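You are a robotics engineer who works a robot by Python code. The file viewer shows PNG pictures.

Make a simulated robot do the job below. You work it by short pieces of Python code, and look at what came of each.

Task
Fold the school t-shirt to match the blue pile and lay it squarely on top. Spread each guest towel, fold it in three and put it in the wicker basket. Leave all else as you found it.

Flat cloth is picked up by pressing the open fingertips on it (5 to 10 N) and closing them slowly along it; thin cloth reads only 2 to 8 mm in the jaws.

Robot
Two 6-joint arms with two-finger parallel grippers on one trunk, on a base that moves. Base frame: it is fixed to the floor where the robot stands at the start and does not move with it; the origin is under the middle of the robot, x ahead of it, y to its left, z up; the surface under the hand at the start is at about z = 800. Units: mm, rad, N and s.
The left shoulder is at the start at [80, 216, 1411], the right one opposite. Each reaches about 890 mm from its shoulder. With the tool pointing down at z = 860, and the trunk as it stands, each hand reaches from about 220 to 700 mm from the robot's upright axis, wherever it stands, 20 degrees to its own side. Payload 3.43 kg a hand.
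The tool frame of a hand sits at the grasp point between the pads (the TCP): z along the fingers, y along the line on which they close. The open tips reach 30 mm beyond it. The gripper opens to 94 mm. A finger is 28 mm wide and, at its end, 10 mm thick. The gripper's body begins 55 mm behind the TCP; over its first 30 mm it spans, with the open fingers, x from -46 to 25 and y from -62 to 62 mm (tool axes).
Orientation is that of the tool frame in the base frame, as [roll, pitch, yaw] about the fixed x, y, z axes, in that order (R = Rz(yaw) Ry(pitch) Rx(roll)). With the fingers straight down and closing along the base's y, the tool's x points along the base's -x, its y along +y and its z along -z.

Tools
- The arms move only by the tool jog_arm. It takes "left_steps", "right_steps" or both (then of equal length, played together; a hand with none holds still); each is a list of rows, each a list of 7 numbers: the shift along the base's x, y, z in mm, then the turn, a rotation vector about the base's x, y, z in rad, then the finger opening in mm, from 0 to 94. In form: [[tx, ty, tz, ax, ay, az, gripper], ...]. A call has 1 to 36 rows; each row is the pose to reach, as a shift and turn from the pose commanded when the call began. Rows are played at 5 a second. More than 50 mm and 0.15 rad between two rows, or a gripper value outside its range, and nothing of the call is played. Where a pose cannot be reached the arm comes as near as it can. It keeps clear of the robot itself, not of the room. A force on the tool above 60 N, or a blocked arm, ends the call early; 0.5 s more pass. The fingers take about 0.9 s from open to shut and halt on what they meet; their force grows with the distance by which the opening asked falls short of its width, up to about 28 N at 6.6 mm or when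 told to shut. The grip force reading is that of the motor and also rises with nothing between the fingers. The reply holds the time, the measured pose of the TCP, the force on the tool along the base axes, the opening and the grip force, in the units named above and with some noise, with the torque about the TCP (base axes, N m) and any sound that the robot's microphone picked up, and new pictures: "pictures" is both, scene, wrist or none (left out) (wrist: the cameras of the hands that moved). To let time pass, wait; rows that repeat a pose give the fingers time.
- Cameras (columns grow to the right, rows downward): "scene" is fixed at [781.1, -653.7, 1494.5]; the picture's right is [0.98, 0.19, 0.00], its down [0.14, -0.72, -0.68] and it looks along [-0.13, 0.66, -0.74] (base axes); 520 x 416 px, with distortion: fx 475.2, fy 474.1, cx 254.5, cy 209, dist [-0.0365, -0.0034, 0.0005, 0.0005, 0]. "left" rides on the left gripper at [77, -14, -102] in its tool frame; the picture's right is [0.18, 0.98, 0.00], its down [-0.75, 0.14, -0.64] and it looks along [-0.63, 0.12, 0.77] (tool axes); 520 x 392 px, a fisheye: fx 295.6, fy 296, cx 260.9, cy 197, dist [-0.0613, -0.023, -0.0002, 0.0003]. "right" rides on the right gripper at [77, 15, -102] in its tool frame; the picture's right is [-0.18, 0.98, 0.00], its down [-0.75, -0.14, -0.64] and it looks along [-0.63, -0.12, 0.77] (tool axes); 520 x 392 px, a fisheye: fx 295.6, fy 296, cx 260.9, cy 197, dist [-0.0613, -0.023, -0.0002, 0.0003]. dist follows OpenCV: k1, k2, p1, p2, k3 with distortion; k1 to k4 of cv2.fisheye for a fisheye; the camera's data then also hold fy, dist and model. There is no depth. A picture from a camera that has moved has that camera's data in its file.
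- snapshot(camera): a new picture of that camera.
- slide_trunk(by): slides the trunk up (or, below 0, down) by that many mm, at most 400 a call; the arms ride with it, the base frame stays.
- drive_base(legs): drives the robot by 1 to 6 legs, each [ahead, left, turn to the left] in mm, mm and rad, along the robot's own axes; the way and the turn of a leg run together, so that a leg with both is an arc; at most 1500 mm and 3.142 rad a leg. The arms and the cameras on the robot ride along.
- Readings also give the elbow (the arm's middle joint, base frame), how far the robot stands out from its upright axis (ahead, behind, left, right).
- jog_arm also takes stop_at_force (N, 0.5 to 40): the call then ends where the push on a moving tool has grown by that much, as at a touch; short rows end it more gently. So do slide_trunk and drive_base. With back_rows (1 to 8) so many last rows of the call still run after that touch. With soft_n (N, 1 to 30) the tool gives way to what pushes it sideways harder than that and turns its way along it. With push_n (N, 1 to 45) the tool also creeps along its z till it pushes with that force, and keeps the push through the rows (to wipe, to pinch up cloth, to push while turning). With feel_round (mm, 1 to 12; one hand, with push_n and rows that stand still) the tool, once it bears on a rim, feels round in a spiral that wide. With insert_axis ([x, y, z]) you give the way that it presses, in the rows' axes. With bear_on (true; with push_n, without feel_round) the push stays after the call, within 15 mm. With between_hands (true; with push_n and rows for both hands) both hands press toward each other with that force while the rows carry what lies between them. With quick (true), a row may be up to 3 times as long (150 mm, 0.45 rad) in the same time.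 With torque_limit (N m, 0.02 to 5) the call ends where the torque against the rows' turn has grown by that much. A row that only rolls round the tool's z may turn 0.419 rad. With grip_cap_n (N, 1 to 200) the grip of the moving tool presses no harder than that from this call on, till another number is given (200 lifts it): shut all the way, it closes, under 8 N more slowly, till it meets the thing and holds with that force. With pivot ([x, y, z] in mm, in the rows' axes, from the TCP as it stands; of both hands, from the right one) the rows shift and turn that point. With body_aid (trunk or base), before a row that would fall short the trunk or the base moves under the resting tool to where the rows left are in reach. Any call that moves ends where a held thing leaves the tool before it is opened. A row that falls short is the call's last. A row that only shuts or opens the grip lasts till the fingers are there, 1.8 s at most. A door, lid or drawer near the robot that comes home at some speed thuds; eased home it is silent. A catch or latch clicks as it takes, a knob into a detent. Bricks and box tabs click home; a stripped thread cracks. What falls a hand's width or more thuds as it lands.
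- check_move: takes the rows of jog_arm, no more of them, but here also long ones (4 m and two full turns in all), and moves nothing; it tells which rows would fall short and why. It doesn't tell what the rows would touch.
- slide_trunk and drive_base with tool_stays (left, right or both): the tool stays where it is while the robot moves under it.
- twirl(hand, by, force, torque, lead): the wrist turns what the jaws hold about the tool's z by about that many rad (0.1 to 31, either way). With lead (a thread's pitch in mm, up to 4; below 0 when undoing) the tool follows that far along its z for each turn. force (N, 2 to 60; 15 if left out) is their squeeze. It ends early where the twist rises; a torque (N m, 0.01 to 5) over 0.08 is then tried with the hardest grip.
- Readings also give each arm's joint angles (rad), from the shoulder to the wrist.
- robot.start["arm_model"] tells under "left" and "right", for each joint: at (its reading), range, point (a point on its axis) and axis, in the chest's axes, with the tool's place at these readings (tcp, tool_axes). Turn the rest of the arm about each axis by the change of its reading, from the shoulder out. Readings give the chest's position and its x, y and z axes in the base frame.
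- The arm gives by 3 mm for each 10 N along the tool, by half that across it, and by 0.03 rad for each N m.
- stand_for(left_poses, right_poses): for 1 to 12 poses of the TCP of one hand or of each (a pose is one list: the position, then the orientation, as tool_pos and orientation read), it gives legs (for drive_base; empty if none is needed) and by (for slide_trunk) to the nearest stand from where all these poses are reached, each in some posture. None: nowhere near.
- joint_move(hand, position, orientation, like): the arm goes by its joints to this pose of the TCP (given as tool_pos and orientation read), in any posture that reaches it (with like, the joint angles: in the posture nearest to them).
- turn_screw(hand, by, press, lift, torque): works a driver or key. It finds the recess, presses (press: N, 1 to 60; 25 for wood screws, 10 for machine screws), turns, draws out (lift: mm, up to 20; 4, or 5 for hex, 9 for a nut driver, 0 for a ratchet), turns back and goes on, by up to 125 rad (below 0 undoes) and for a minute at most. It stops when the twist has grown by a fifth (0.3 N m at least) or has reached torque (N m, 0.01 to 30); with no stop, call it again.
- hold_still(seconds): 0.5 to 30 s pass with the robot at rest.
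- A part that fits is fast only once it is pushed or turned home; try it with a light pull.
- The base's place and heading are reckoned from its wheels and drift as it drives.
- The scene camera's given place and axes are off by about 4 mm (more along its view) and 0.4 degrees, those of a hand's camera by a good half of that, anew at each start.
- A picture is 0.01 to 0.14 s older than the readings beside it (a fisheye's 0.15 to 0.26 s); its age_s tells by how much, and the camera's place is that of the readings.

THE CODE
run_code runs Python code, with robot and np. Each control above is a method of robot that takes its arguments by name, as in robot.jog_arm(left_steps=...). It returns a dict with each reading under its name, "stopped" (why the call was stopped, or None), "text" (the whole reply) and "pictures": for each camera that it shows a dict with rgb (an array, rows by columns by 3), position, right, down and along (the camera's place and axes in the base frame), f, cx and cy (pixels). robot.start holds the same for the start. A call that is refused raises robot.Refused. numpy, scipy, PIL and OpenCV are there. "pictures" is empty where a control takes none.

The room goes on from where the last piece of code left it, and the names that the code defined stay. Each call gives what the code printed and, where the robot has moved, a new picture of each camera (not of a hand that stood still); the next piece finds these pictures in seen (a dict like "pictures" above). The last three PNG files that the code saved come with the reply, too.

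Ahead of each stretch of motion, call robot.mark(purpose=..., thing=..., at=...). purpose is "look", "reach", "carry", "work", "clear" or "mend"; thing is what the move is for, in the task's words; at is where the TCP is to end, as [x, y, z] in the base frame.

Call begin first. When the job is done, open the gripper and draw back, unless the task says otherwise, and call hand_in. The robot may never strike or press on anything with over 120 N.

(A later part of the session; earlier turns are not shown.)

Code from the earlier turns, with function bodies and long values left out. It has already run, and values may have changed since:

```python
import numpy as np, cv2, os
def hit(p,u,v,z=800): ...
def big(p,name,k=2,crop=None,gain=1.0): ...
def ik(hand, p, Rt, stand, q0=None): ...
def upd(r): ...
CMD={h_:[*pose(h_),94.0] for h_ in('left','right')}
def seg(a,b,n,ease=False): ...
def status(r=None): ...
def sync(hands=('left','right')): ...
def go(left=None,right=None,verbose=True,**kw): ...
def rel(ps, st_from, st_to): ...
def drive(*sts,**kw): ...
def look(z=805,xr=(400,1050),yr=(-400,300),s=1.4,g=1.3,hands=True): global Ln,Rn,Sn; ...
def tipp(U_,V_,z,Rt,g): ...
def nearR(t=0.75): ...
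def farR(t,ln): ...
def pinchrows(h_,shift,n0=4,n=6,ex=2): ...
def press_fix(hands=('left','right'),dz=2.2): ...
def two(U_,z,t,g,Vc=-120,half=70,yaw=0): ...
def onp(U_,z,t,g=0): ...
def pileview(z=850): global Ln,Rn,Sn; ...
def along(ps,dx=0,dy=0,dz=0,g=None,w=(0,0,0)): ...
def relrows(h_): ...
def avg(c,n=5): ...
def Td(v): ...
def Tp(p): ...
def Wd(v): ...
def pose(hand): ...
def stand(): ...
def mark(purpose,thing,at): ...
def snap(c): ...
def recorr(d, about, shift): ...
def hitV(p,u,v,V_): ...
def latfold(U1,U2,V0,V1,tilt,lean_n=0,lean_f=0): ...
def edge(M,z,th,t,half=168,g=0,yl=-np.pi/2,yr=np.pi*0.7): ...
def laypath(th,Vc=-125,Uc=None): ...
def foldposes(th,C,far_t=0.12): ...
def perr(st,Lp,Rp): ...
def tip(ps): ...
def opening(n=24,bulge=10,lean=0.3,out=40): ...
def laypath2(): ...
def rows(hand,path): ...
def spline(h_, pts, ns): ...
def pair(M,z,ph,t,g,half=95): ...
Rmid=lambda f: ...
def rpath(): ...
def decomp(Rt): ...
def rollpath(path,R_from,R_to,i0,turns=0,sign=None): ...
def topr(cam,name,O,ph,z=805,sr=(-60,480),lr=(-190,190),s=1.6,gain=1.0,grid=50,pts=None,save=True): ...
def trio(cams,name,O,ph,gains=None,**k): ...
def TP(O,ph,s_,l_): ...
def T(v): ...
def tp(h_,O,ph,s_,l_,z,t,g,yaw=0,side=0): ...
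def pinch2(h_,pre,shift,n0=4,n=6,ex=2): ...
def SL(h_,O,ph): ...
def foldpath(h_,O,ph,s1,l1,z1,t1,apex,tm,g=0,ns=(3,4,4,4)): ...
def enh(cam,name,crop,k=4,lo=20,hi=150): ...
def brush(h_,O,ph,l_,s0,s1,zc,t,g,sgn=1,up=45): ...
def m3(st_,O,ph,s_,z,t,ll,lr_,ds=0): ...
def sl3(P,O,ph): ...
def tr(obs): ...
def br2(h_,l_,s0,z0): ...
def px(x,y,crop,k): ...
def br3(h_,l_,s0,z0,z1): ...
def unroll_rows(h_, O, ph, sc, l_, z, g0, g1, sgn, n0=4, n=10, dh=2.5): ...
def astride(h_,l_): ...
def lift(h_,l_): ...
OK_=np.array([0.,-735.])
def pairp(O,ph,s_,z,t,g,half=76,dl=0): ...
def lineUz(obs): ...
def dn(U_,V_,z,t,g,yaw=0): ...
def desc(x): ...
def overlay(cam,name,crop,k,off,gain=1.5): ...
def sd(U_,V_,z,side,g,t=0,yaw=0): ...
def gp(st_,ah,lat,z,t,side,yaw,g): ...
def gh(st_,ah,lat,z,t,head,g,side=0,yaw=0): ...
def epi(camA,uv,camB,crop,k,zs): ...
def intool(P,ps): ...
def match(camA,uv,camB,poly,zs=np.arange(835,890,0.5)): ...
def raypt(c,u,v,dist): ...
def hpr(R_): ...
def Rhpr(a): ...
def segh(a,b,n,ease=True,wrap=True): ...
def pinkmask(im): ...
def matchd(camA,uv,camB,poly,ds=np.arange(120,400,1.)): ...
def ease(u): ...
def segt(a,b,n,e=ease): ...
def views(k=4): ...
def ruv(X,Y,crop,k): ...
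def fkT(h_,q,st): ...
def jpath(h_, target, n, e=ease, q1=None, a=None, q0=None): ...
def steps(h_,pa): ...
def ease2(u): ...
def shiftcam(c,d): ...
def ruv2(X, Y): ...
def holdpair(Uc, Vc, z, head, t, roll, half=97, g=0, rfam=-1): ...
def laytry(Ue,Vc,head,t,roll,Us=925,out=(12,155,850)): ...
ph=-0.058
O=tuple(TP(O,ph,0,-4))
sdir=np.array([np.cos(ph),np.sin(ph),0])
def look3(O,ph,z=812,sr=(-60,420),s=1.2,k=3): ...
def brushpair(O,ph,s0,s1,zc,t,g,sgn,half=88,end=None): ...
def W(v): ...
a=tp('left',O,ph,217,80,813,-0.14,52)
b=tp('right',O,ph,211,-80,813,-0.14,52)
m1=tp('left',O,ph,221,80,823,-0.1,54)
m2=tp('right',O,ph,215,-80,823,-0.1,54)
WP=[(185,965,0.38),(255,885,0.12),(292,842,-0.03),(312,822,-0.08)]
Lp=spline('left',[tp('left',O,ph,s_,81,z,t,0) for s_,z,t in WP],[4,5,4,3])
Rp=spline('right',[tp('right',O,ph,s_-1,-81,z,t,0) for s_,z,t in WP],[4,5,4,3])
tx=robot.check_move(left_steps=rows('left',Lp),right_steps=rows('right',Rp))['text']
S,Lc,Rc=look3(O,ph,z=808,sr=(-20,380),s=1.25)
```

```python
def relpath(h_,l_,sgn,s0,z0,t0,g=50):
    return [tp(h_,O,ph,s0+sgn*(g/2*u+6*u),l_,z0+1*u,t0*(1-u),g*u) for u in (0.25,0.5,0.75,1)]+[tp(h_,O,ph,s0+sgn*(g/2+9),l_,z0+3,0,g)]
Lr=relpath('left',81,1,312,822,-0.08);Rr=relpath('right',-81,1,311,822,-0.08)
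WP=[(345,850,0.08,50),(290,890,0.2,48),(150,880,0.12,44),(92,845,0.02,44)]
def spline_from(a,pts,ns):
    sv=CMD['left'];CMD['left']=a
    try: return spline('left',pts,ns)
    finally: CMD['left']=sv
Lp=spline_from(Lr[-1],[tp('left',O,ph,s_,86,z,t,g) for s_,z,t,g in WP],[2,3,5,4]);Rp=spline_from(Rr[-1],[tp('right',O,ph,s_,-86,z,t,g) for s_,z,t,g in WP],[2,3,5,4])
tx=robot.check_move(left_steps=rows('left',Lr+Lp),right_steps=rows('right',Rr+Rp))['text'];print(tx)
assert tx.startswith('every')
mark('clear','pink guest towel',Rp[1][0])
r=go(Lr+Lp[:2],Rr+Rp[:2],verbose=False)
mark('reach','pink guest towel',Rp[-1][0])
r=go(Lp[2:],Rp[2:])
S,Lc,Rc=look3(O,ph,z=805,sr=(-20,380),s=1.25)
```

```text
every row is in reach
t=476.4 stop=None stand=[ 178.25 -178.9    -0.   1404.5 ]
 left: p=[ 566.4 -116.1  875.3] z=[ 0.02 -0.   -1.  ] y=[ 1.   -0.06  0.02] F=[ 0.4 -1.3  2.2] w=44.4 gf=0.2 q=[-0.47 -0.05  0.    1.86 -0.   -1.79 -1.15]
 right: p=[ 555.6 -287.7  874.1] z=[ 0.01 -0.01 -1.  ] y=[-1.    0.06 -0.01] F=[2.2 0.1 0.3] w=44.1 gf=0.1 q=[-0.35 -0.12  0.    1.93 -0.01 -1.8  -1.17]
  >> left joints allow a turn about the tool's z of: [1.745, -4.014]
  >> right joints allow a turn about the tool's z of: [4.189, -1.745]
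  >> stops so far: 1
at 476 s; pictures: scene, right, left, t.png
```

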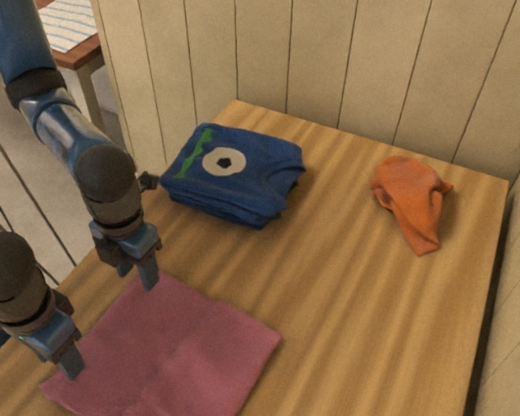

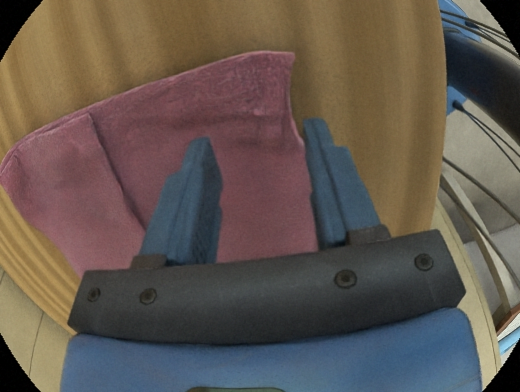

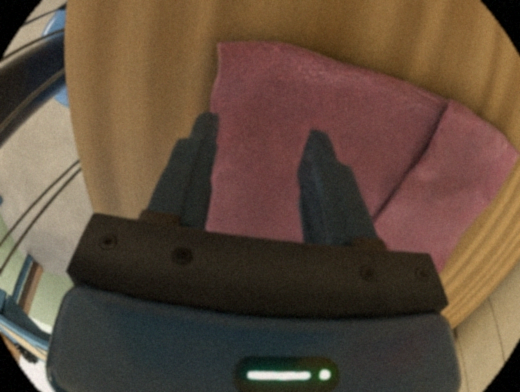

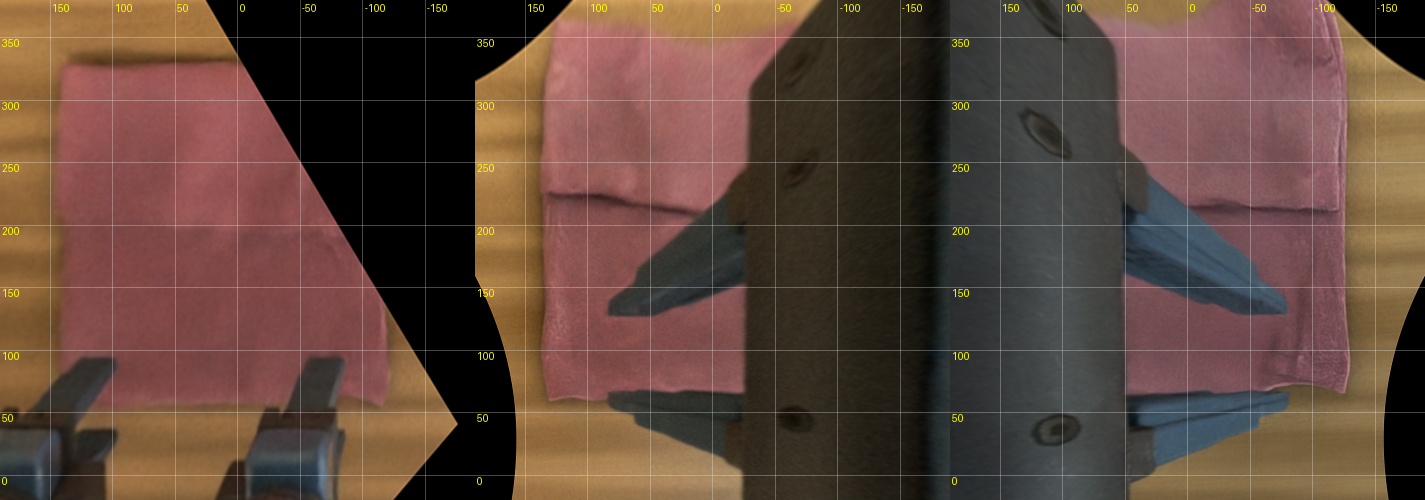

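```python
a=tp('left',O,ph,96,86,811,0,44);b=tp('right',O,ph,99,-86,811,0,44)
mark('reach','pink guest towel',b[0])
r=go(seg(CMD['left'],a,3,True),seg(CMD['right'],b,3,True),verbose=False)
mark('work','pink guest towel',b[0]+20*sdir)
r=go(pinch2('left',[0,0,0],20*sdir,n0=6),pinch2('right',[0,0,0],20*sdir,n0=6),push_n=7)
press_fix()
print(SL('left',O,ph),SL('right',O,ph))
```

```text
t=480.5 stop=None stand=[ 178.25 -178.9    -0.   1404.5 ]
 left: p=[ 589.4 -117.9  834.3] z=[-0.  0. -1.] y=[ 1.   -0.06 -0.  ] F=[-3.  -1.3  6.4] w=7.2 gf=3.0 q=[-0.44  0.02  0.    1.66 -0.   -1.68 -1.18]
 right: p=[ 581.7 -289.7  834.2] z=[-0.01 -0.   -1.  ] y=[-1.    0.05  0.01] F=[-1.2  0.7  6.3] w=6.5 gf=6.0 q=[-0.31 -0.05  0.    1.73  0.   -1.69 -1.21]
  >> left joints allow a turn about the tool's z of: [1.745, -4.189]
  >> right joints allow a turn about the tool's z of: [4.189, -1.745]
  >> stops so far: 1
[114.85597051  86.00222839 802.10026027] [116.93207474 -86.15494886 802.00056797]
at 481 s; pictures: scene, right, left
```

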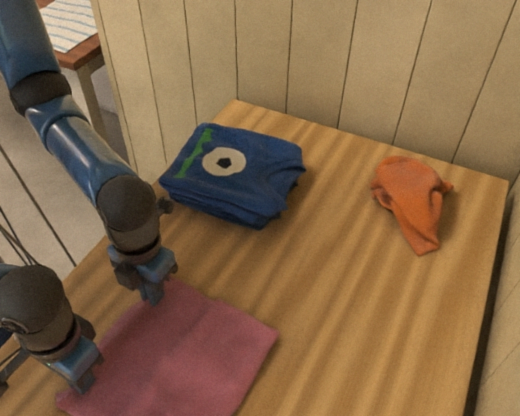

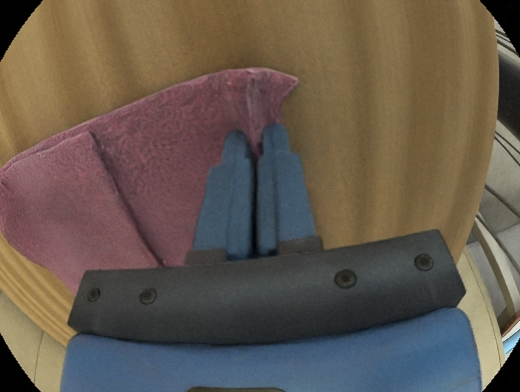

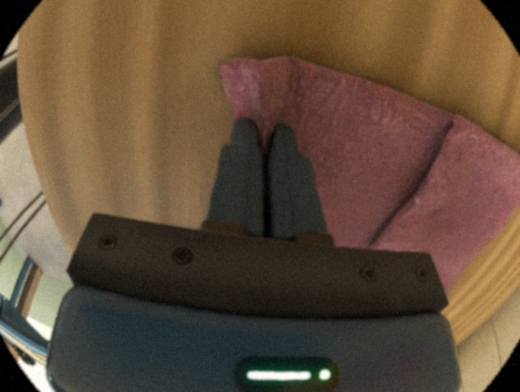

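```python
Lp=foldpath('left',O,ph,276,86,826,-0.05,880,0.0);Rp=foldpath('right',O,ph,274,-86,826,-0.05,880,0.0)
tx=robot.check_move(left_steps=rows('left',Lp),right_steps=rows('right',Rp))['text'];print(tx)
assert tx.startswith('every')
mark('work','pink guest towel',Rp[-1][0])
r=go(Lp,Rp)
S,Lc,Rc=look3(O,ph,z=810,sr=(100,400),s=1.25)
```

```text
every row is in reach
t=484.0 stop=None stand=[ 178.35 -178.88   -0.   1404.5 ]
 left: p=[ 753.  -126.7  855.8] z=[-0.05  0.   -1.  ] y=[ 1.   -0.05 -0.05] F=[0.7 0.2 1.4] w=4.6 gf=28.2 q=[-0.32  0.52  0.    1.02  0.01 -1.59 -1.3 ]
 right: p=[ 740.9 -299.2  855.5] z=[-0.05  0.   -1.  ] y=[-1.    0.06  0.05] F=[-0.   0.4  0.6] w=6.1 gf=5.6 q=[-0.19  0.42  0.    1.18  0.01 -1.65 -1.32]
  >> left joints allow a turn about the tool's z of: [1.571, -4.189]
  >> right joints allow a turn about the tool's z of: [4.189, -1.571]
  >> stops so far: 1
at 484 s; pictures: scene, right, left, t.png
```

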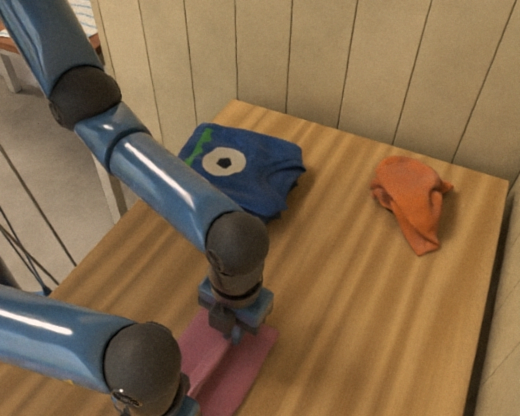

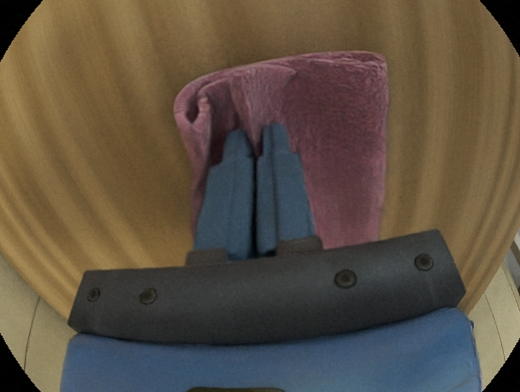

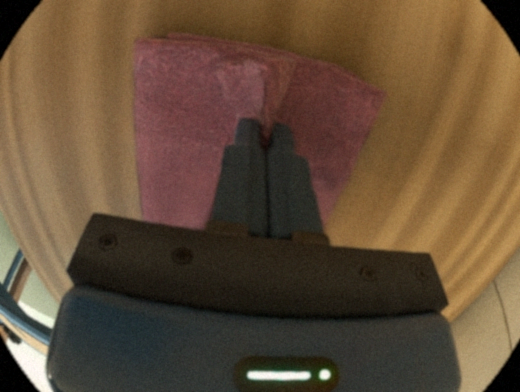

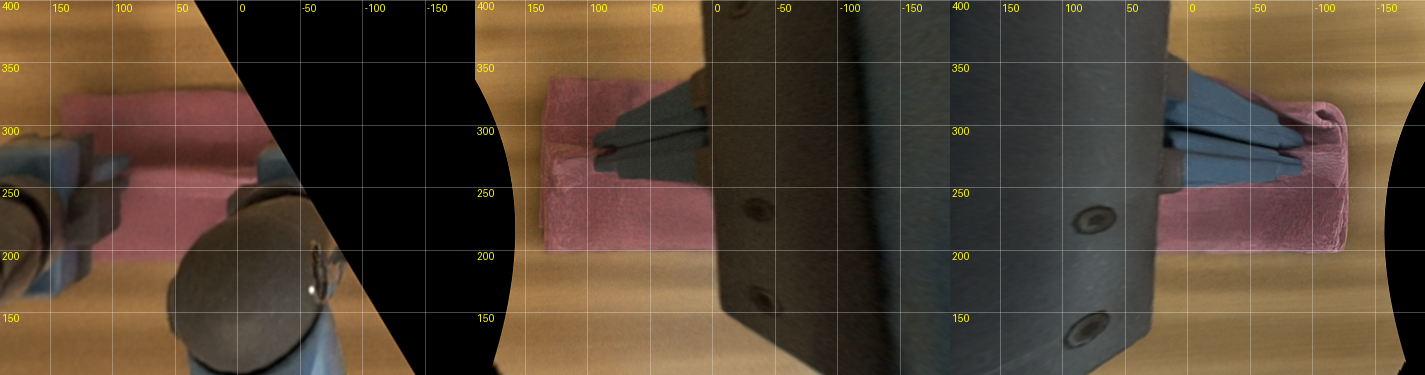

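```python
Lr=[tp('left',O,ph,276+26*u,86,826+4*u,-0.05*(1-u),44*u) for u in (0.25,0.5,0.75,1,1)];Rr=[tp('right',O,ph,274+26*u,-86,826+4*u,-0.05*(1-u),44*u) for u in (0.25,0.5,0.75,1,1)]
WP=[(308,862,0.03,48),(262,878,0.1,54),(212,845,0.14,58)]
Lp=spline_from(Lr[-1],[tp('left',O,ph,s_,80,z,t,g) for s_,z,t,g in WP],[2,3,3]);Rp=spline_from(Rr[-1],[tp('right',O,ph,s_,-76,z,t,g) for s_,z,t,g in WP],[2,3,3])
tx=robot.check_move(left_steps=rows('left',Lr+Lp),right_steps=rows('right',Rr+Rp))['text'];print(tx)
assert tx.startswith('every')
mark('clear','pink guest towel',Rp[1][0])
r=go(Lr+Lp[:2],Rr+Rp[:2],verbose=False)
mark('reach','pink guest towel',Rp[-1][0])
r=go(Lp[2:],Rp[2:])
S,Lc,Rc=look3(O,ph,z=811,sr=(100,400),s=1.25)
big(Rc,'r.png',3,(40,40,380,260),1.3);big(Lc,'l.png',3,(160,20,500,240),1.7)
```

```text
every row is in reach
t=487.9 stop=None stand=[ 178.25 -178.9    -0.   1404.5 ]
 left: p=[ 683.5 -129.   873.9] z=[ 0.14 -0.01 -0.99] y=[ 0.99 -0.05  0.14] F=[ 1.5 -1.3  2.9] w=57.0 gf=0.1 q=[-0.4   0.2   0.    1.55 -0.04 -1.62 -1.23]
 right: p=[ 674.  -285.1  874.2] z=[ 0.14 -0.01 -0.99] y=[-0.99  0.06 -0.14] F=[0.5 0.1 0.4] w=56.9 gf=0.1 q=[-0.28  0.12  0.    1.65 -0.05 -1.64 -1.24]
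  >> left joints allow a turn about the tool's z of: [1.745, -4.189]
  >> right joints allow a turn about the tool's z of: [4.189, -1.745]
  >> stops so far: 1
at 488 s; pictures: scene, right, left, t.png, r.png, l.png
```

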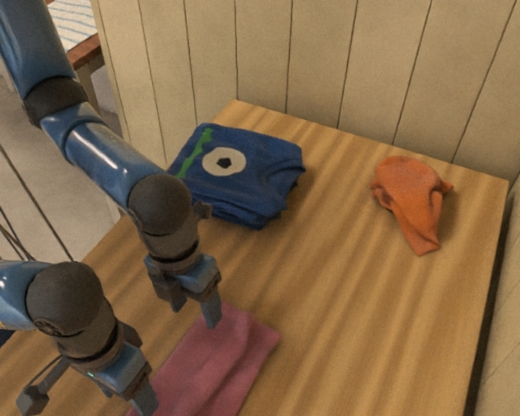

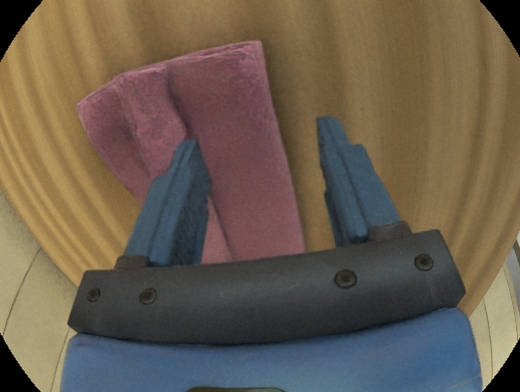

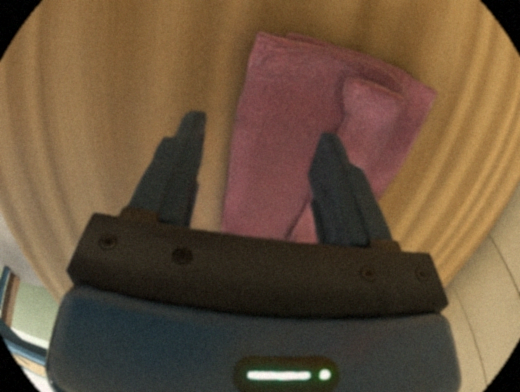

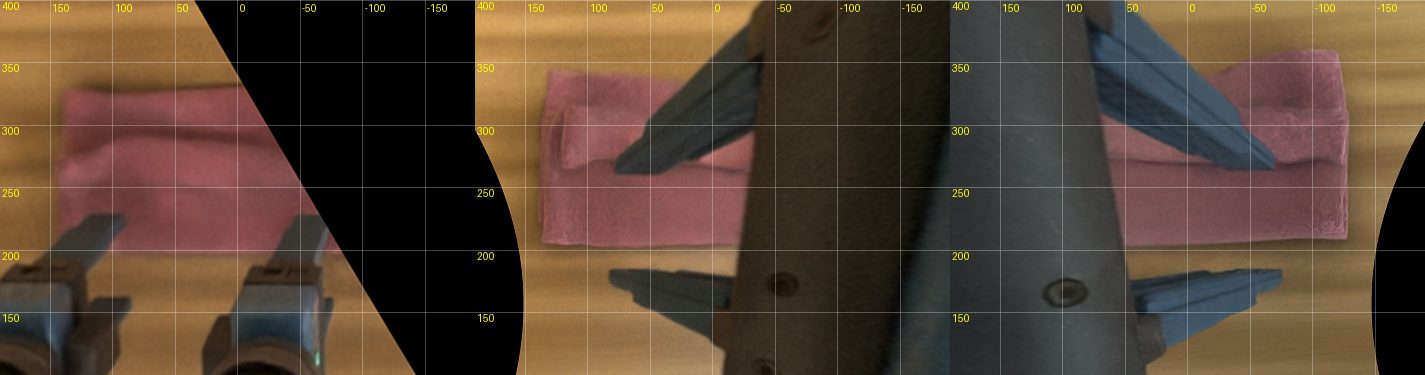

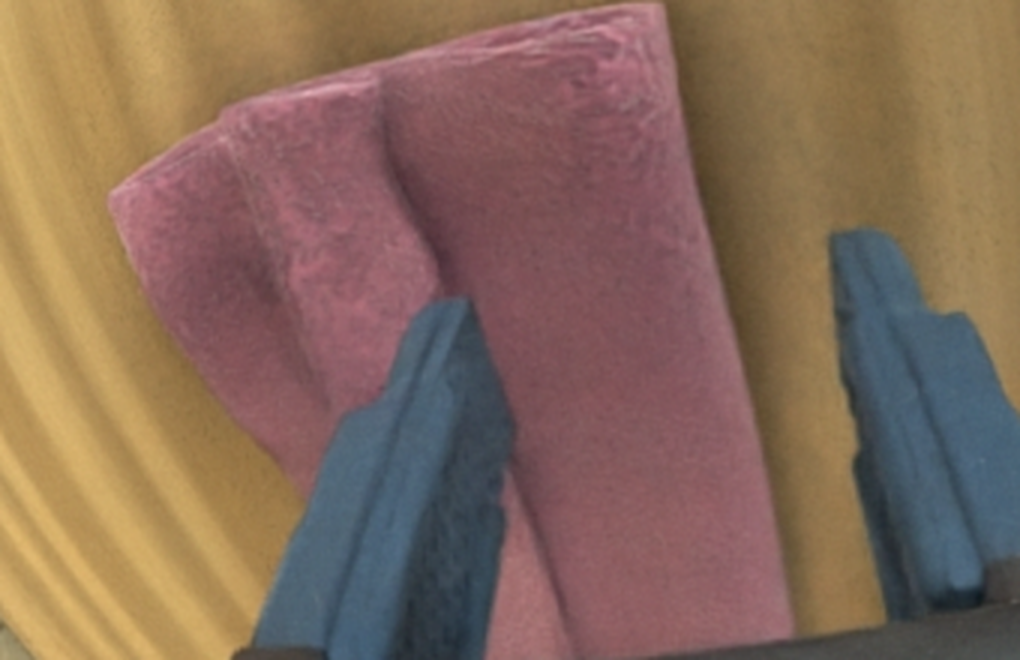

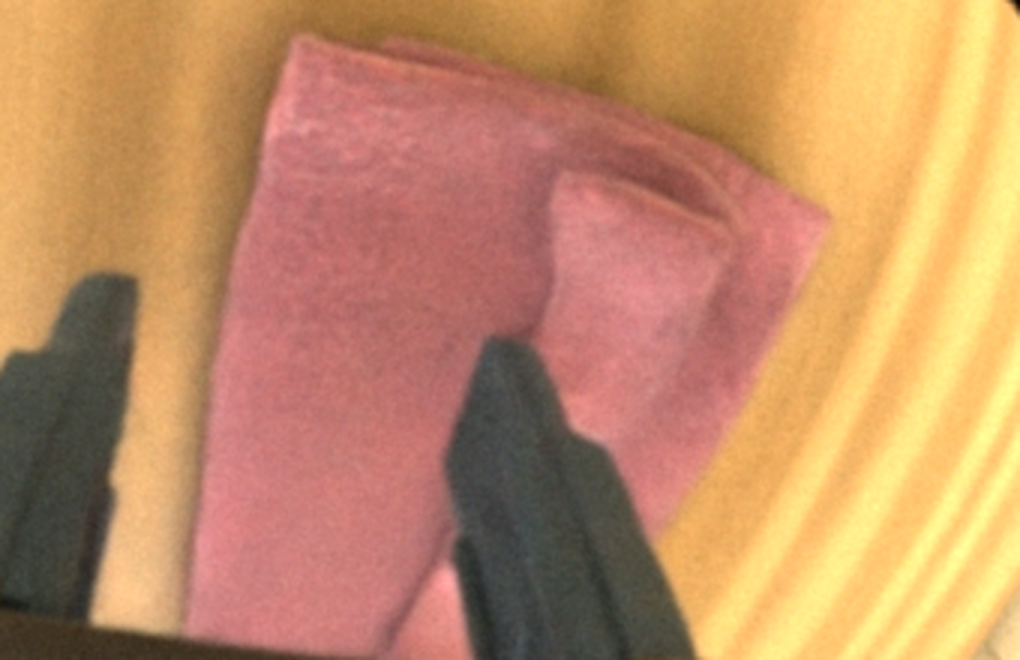

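```python
a=tp('left',O,ph,219,80,816,0.14,60);b=tp('right',O,ph,219,-76,816,0.14,60)
mark('reach','pink guest towel',b[0])
r=go(seg(CMD['left'],a,3,True),seg(CMD['right'],b,3,True),verbose=False)
r=go(pinch2('left',[0,0,0],25*sdir,n0=7,n=7),pinch2('right',[0,0,0],25*sdir,n0=7,n=7),push_n=6)
press_fix()
print(SL('left',O,ph),SL('right',O,ph),OK_)
S,Lc,Rc=look3(O,ph,z=811,sr=(100,400),s=1.25)
big(Rc,'r.png',3,(40,40,380,260),1.3);big(Lc,'l.png',3,(160,20,500,240),1.7)
```

```text
t=492.7 stop=None stand=[ 178.25 -178.9    -0.   1404.5 ]
 left: p=[ 715.2 -130.9  842.1] z=[ 0.14 -0.02 -0.99] y=[ 0.99 -0.05  0.14] F=[-0.6 -2.2  6.1] w=9.4 gf=27.9 q=[-0.37  0.29  0.    1.33 -0.04 -1.48 -1.25]
 right: p=[ 706.5 -286.2  840.7] z=[ 0.14 -0.01 -0.99] y=[-0.99  0.06 -0.14] F=[-3.   2.2  7.4] w=8.8 gf=27.6 q=[-0.26  0.22  0.    1.42 -0.04 -1.51 -1.26]
  >> left joints allow a turn about the tool's z of: [1.745, -4.189]
  >> right joints allow a turn about the tool's z of: [4.189, -1.745]
  >> stops so far: 1
[245.73445356  79.98797379 810.22353265] [245.94052423 -75.29239283 808.80438421] [   0. -735.]
at 493 s; pictures: scene, right, left, t.png, r.png, l.png
```

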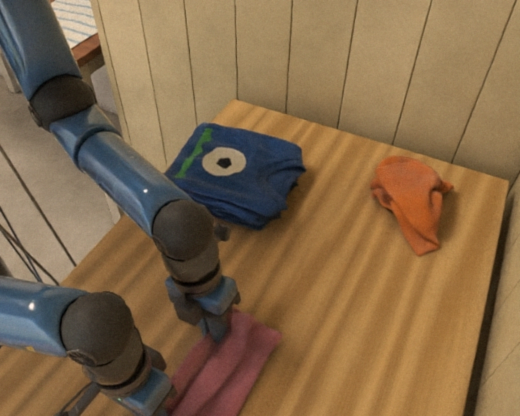

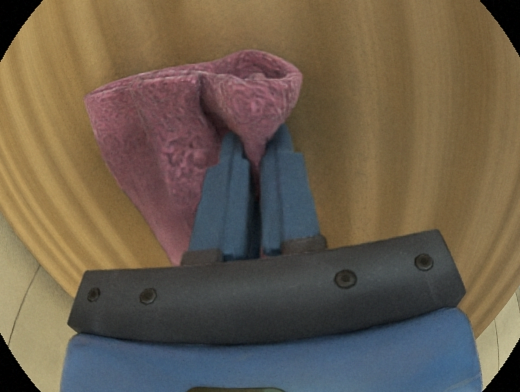

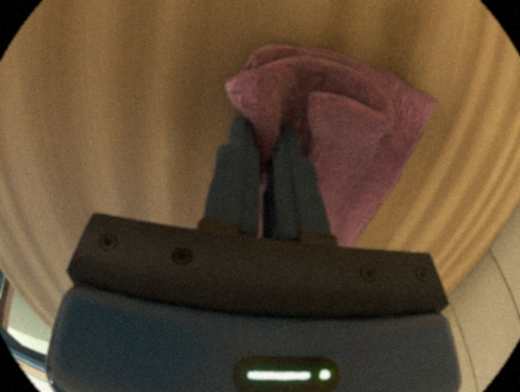

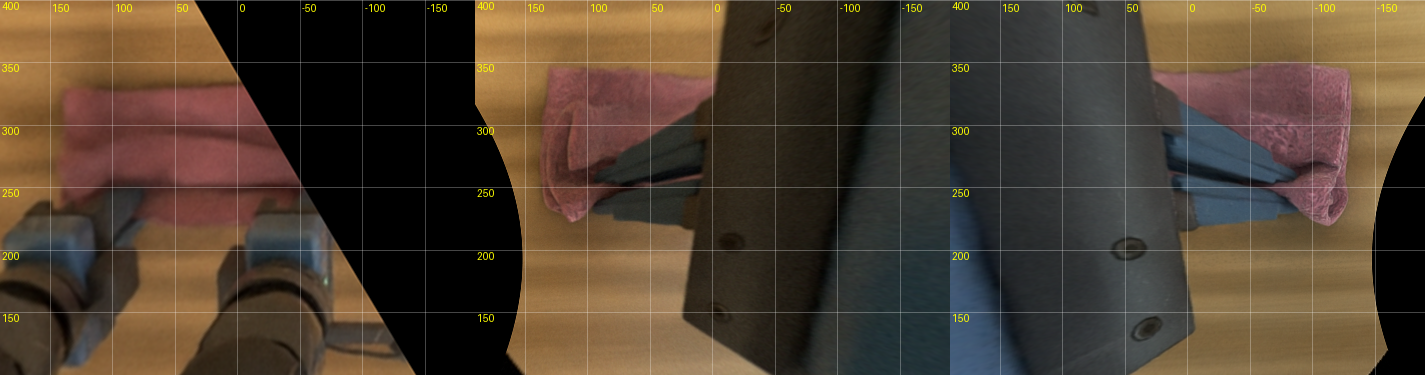

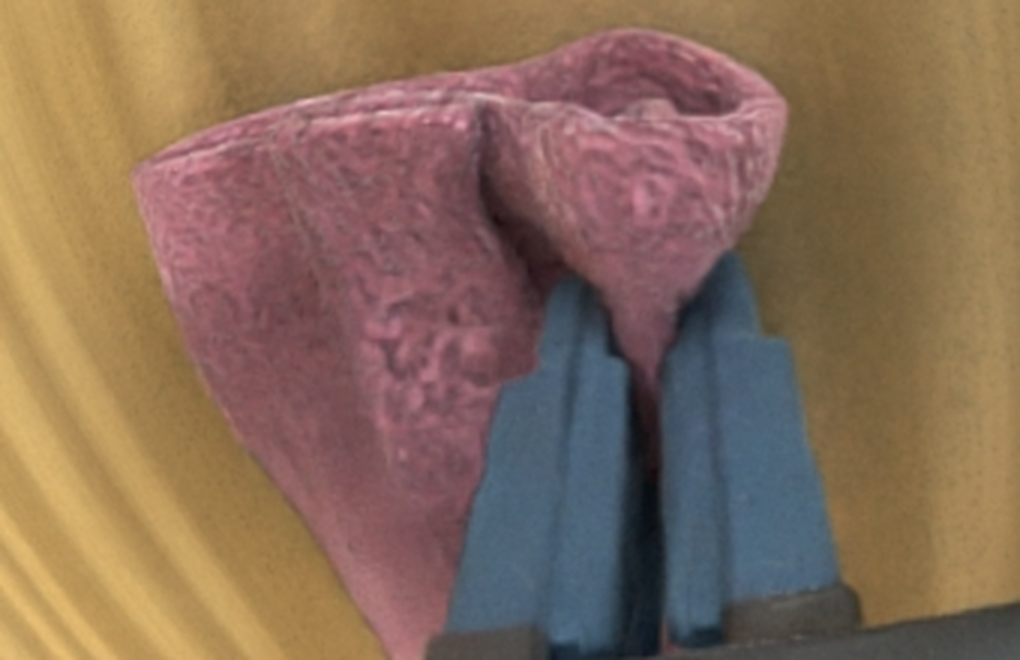

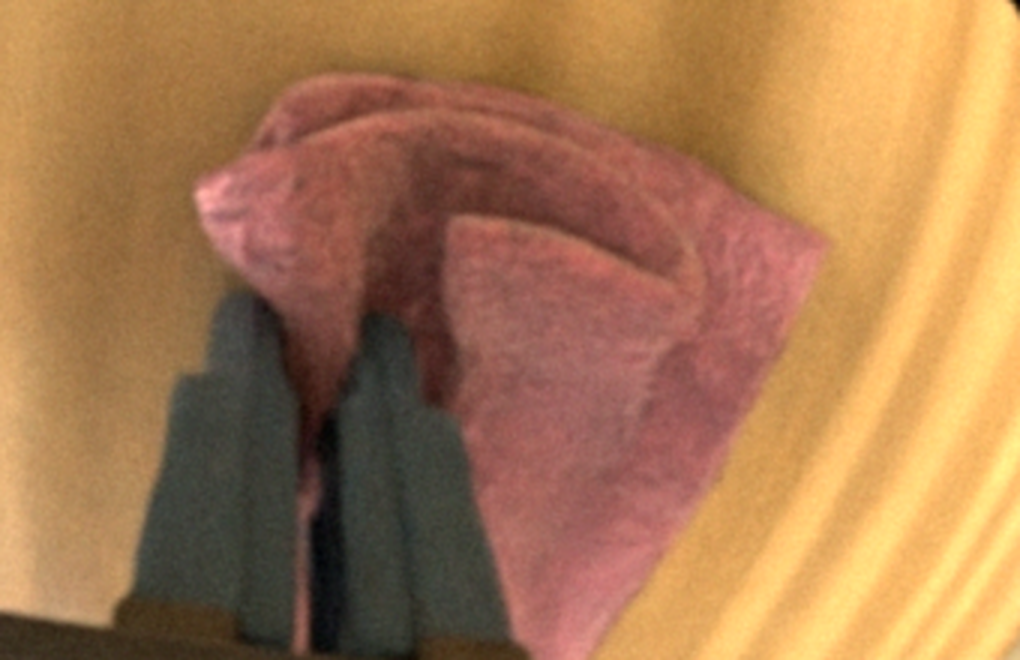

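```python
st=stand();Oc=(st[0],st[1]-8)
half=77.7
c1=(tp('left',O,ph,252,80,850,0.12,0),tp('right',O,ph,252,-75.4,850,0.12,0))
c2=pairp(Oc,-0.03,565,940,0.25,0,half=half,dl=-10)
c3=pairp(Oc,0,575,1035,0.55,0,half=half)
Lp=spline('left',[c1[0],c2[0],c3[0]],[3,4,5]);Rp=spline('right',[c1[1],c2[1],c3[1]],[3,4,5])
tx=robot.check_move(left_steps=rows('left',Lp),right_steps=rows('right',Rp))['text'];print(tx)
assert tx.startswith('every')
mark('carry','pink guest towel',Rp[-1][0])
r=go(Lp,Rp)
S=avg('scene',3);Lc=avg('left',3);Rc=avg('right',3)
big(S,'s.png',2);big(Lc,'l.png',2,gain=1.5);big(Rc,'r.png',2,gain=1.2)
```

```text
every row is in reach
t=495.7 stop=None stand=[ 178.25 -178.9    -0.   1404.5 ]
 left: p=[ 738.1 -109.1 1060.1] z=[ 0.51  0.   -0.86] y=[ 0.86 -0.01  0.51] F=[ 3.3 -0.6  0.7] w=7.9 gf=24.5 q=[-0.38  0.26  0.    1.99 -0.2  -1.75 -1.28]
 right: p=[ 737.4 -265.5 1059.9] z=[ 0.52 -0.   -0.85] y=[-0.85 -0.   -0.52] F=[ 0.2  1.8 -1.2] w=7.9 gf=26.4 q=[-0.33  0.24  0.    2.02 -0.17 -1.74 -1.32]
  >> left joints allow a turn about the tool's z of: [1.745, -4.189]
  >> right joints allow a turn about the tool's z of: [4.189, -1.571]
  >> stops so far: 1
at 496 s; pictures: scene, right, left, s.png, l.png, r.png
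```

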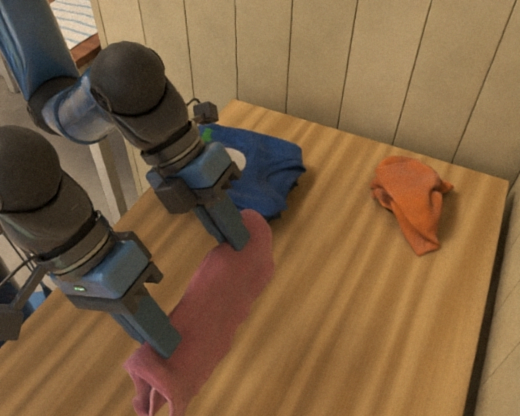

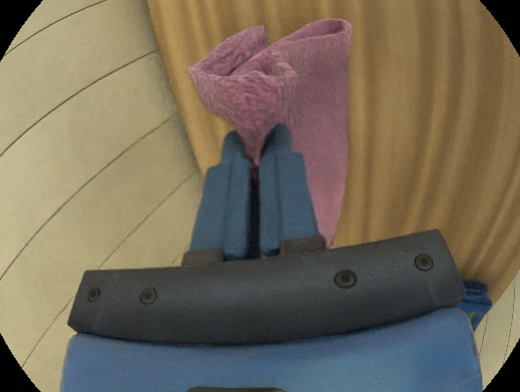

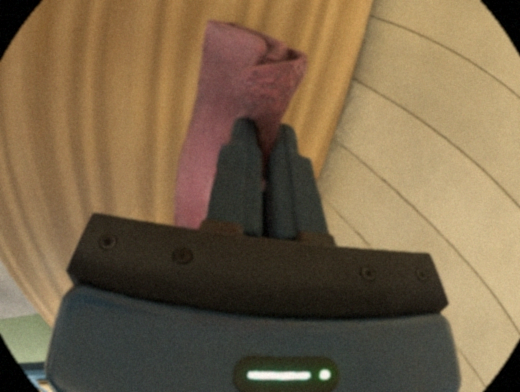

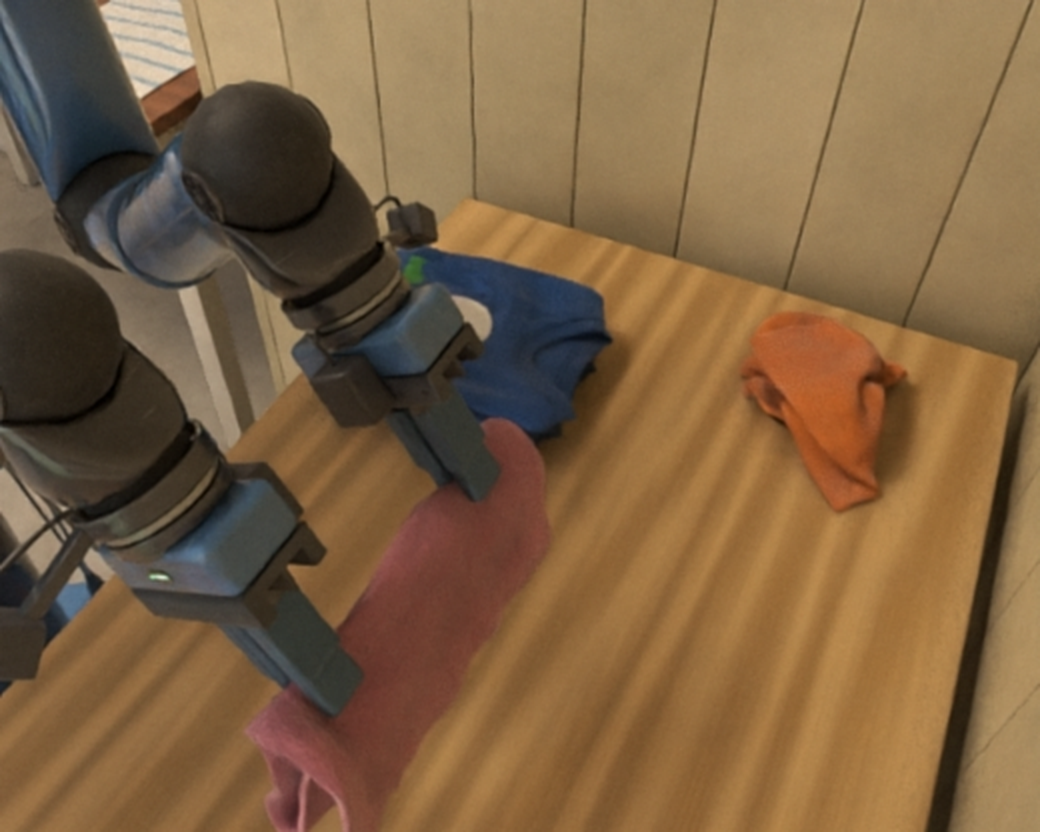

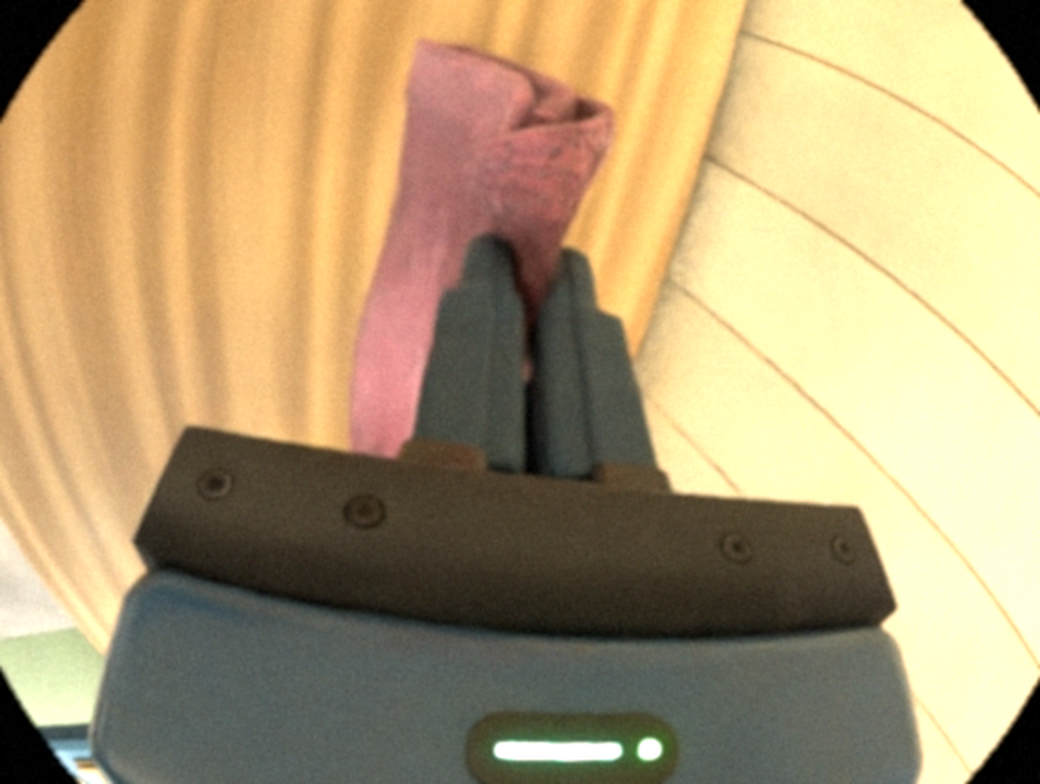

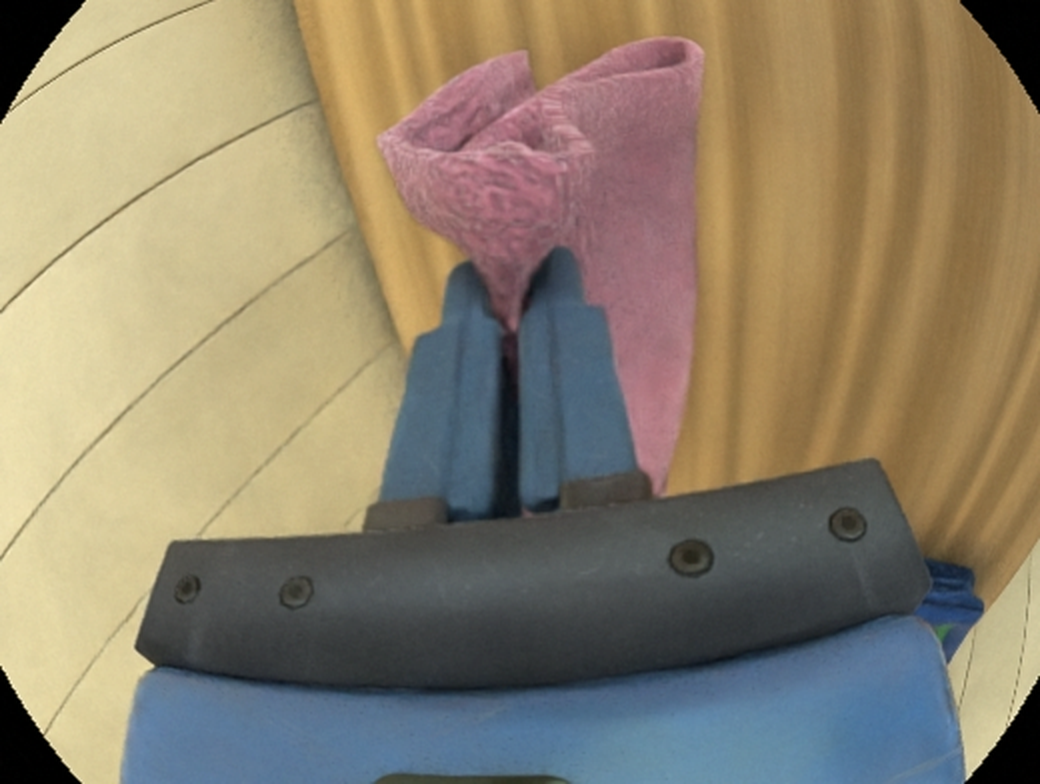

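```python
st=stand();goal=(181,-720,0,st[3])
mark('carry','pink guest towel',rel(CMD['right'],st,goal)[0])
r=drive(goal)
for h_ in CMD: CMD[h_][2]=0
Lc=avg('left',4);Rc=avg('right',4)
trio([Lc,Rc],'t.png',OK_,0,sr=(700,1120),lr=(-260,260),s=1.3,z=826,gains=[1.4,1.1])
```

```text
t=499.4 stop=None stand=[ 180.04 -714.01   -0.01 1404.5 ]
 left: p=[ 736.7 -648.  1060.2] z=[ 0.52  0.01 -0.86] y=[ 0.86 -0.01  0.52] F=[ 2.1 -1.4  0.8] w=7.9 gf=24.5 q=[-0.38  0.26  0.    2.   -0.21 -1.74 -1.28]
 right: p=[ 736.4 -804.1 1060. ] z=[ 0.52 -0.   -0.85] y=[-0.85 -0.   -0.52] F=[-0.2 -0.8 -0.6] w=7.9 gf=26.4 q=[-0.34  0.24  0.    2.02 -0.17 -1.74 -1.32]
  >> stops so far: 1
at 499 s; pictures: scene, right, left, t.png
```

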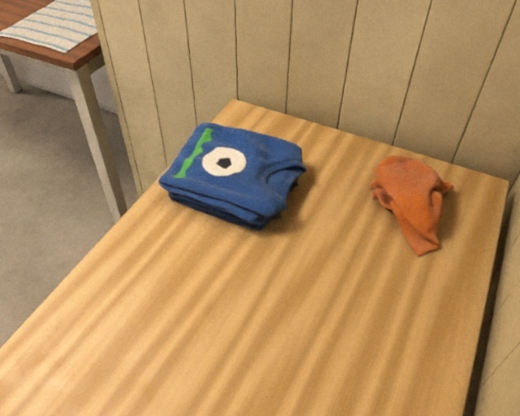

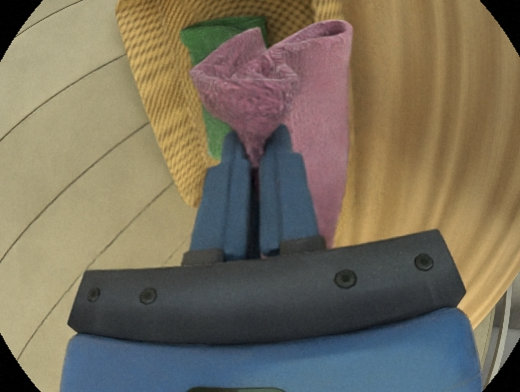

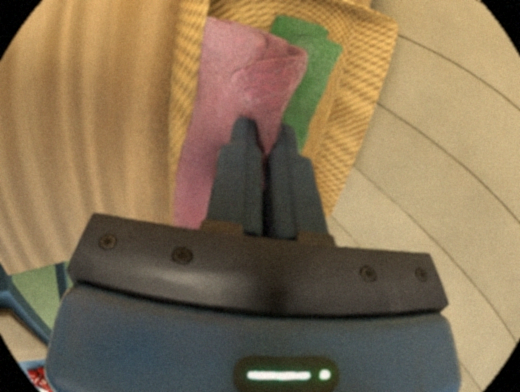

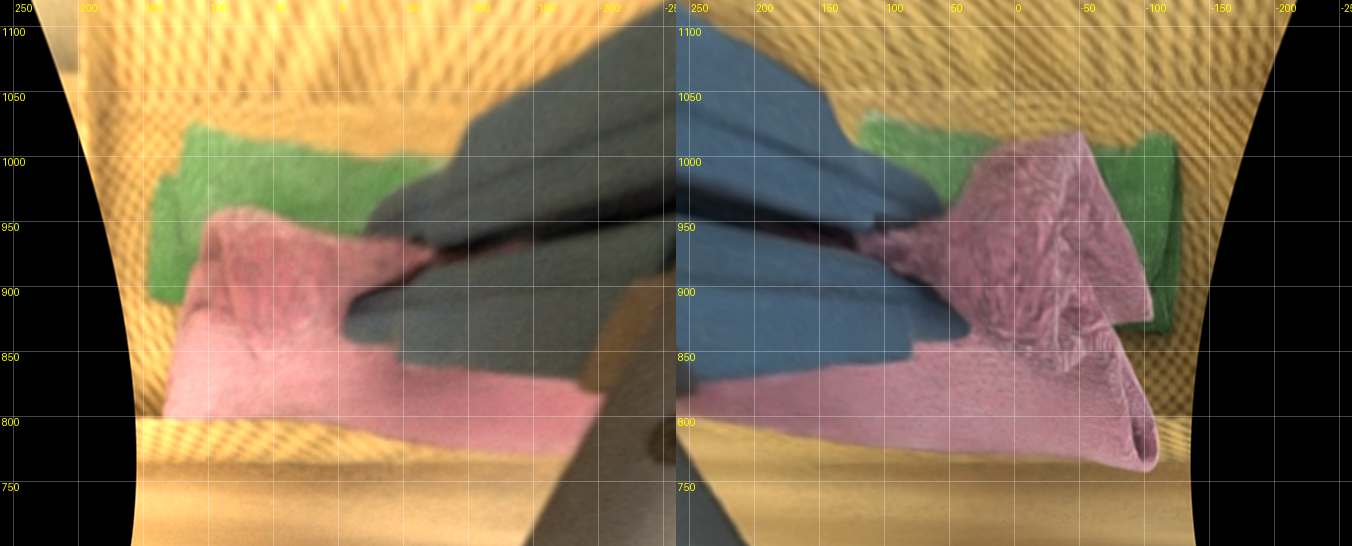

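```python
OB=(0,-727+ 0);pb=-0.04
def bp(U_,z,t,g,half=77.8,Vc=-728,pb=-0.04):
    return pairp((U_,Vc-(U_-945)*0.04),pb,0,z,t,g,half=half)
a,b=bp(935,1055,0.68,0)
Lp=segt(CMD['left'],a,9,e=ease2);Rp=segt(CMD['right'],b,9,e=ease2)
tx=robot.check_move(left_steps=rows('left',Lp),right_steps=rows('right',Rp))['text'];print(tx)
assert tx.startswith('every')
s_=stand();s2=(s_[0],s_[1],s_[2],s_[3]-80)
WP=[(990,960,0.66),(1008,938,0.62),(990,910,0.55),(950,874,0.45),(913,848,0.33)]
for U_,z,t in WP:
    a_,b_=bp(U_,z,t,0);print(U_,[ (q.round(2),round(e,1)) for q,e,_ in (ik('left',a_[0],a_[1],s2,np.array([0,0,0,1.5,0,-1.2,-1.5])),ik('right',b_[0],b_[1],s2,np.array([0,0,0,1.5,0,-1.2,-1.5])))])
mark('carry','pink guest towel',bp(913,848,0.33,0)[1][0])
r=go(Lp,Rp,verbose=False)
r=upd(robot.slide_trunk(by=-80));sync();status()
for h_ in CMD: CMD[h_][2]=0
Lc=avg('left',3);Rc=avg('right',3)
trio([Lc,Rc],'t.png',OK_,0,sr=(700,1120),lr=(-260,260),s=1.3,z=826,gains=[1.4,1.1])
big(Lc,'l.png',2,gain=1.3);big(Rc,'r.png',2,gain=1.2)
```

```text
every row is in reach
990 [(array([-0.24,  0.81,  0.  ,  1.01, -0.14, -1.18, -1.35]), 0.0), (array([-0.23,  0.79,  0.  ,  1.05, -0.17, -1.2 , -1.31]), 0.0)]
1008 [(array([-0.23,  0.92,  0.  ,  0.75, -0.13, -1.06, -1.35]), 0.0), (array([-0.21,  0.89,  0.  ,  0.82, -0.16, -1.1 , -1.3 ]), 0.0)]
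990 [(array([-0.23,  0.9 ,  0.  ,  0.73, -0.12, -1.09, -1.35]), 0.0), (array([-0.22,  0.87,  0.  ,  0.8 , -0.14, -1.13, -1.3 ]), 0.0)]
950 [(array([-0.24,  0.81,  0.  ,  0.83, -0.1 , -1.2 , -1.35]), 0.0), (array([-0.22,  0.78,  0.  ,  0.88, -0.12, -1.23, -1.3 ]), 0.0)]
913 [(array([-0.24,  0.76,  0.  ,  0.86, -0.07, -1.31, -1.35]), 0.0), (array([-0.23,  0.74,  0.  ,  0.92, -0.09, -1.33, -1.3 ]), 0.0)]
t=503.4 stop=None stand=[ 180.06 -714.52   -0.01 1325.1 ]
 left: p=[ 919.5 -651.3  998.8] z=[ 0.63 -0.03 -0.78] y=[ 0.78 -0.03  0.63] F=[ 2.5 -0.2  0.8] w=7.9 gf=24.4 q=[-0.26  0.64  0.    1.38 -0.15 -1.35 -1.36]
 right: p=[ 913.6 -806.8  998.8] z=[ 0.63 -0.02 -0.78] y=[-0.78  0.03 -0.63] F=[ 0.6 -0.6 -1.5] w=7.9 gf=26.5 q=[-0.25  0.62  0.    1.42 -0.17 -1.37 -1.32]
at 503 s; pictures: scene, right, left, t.png, l.png, r.png
```

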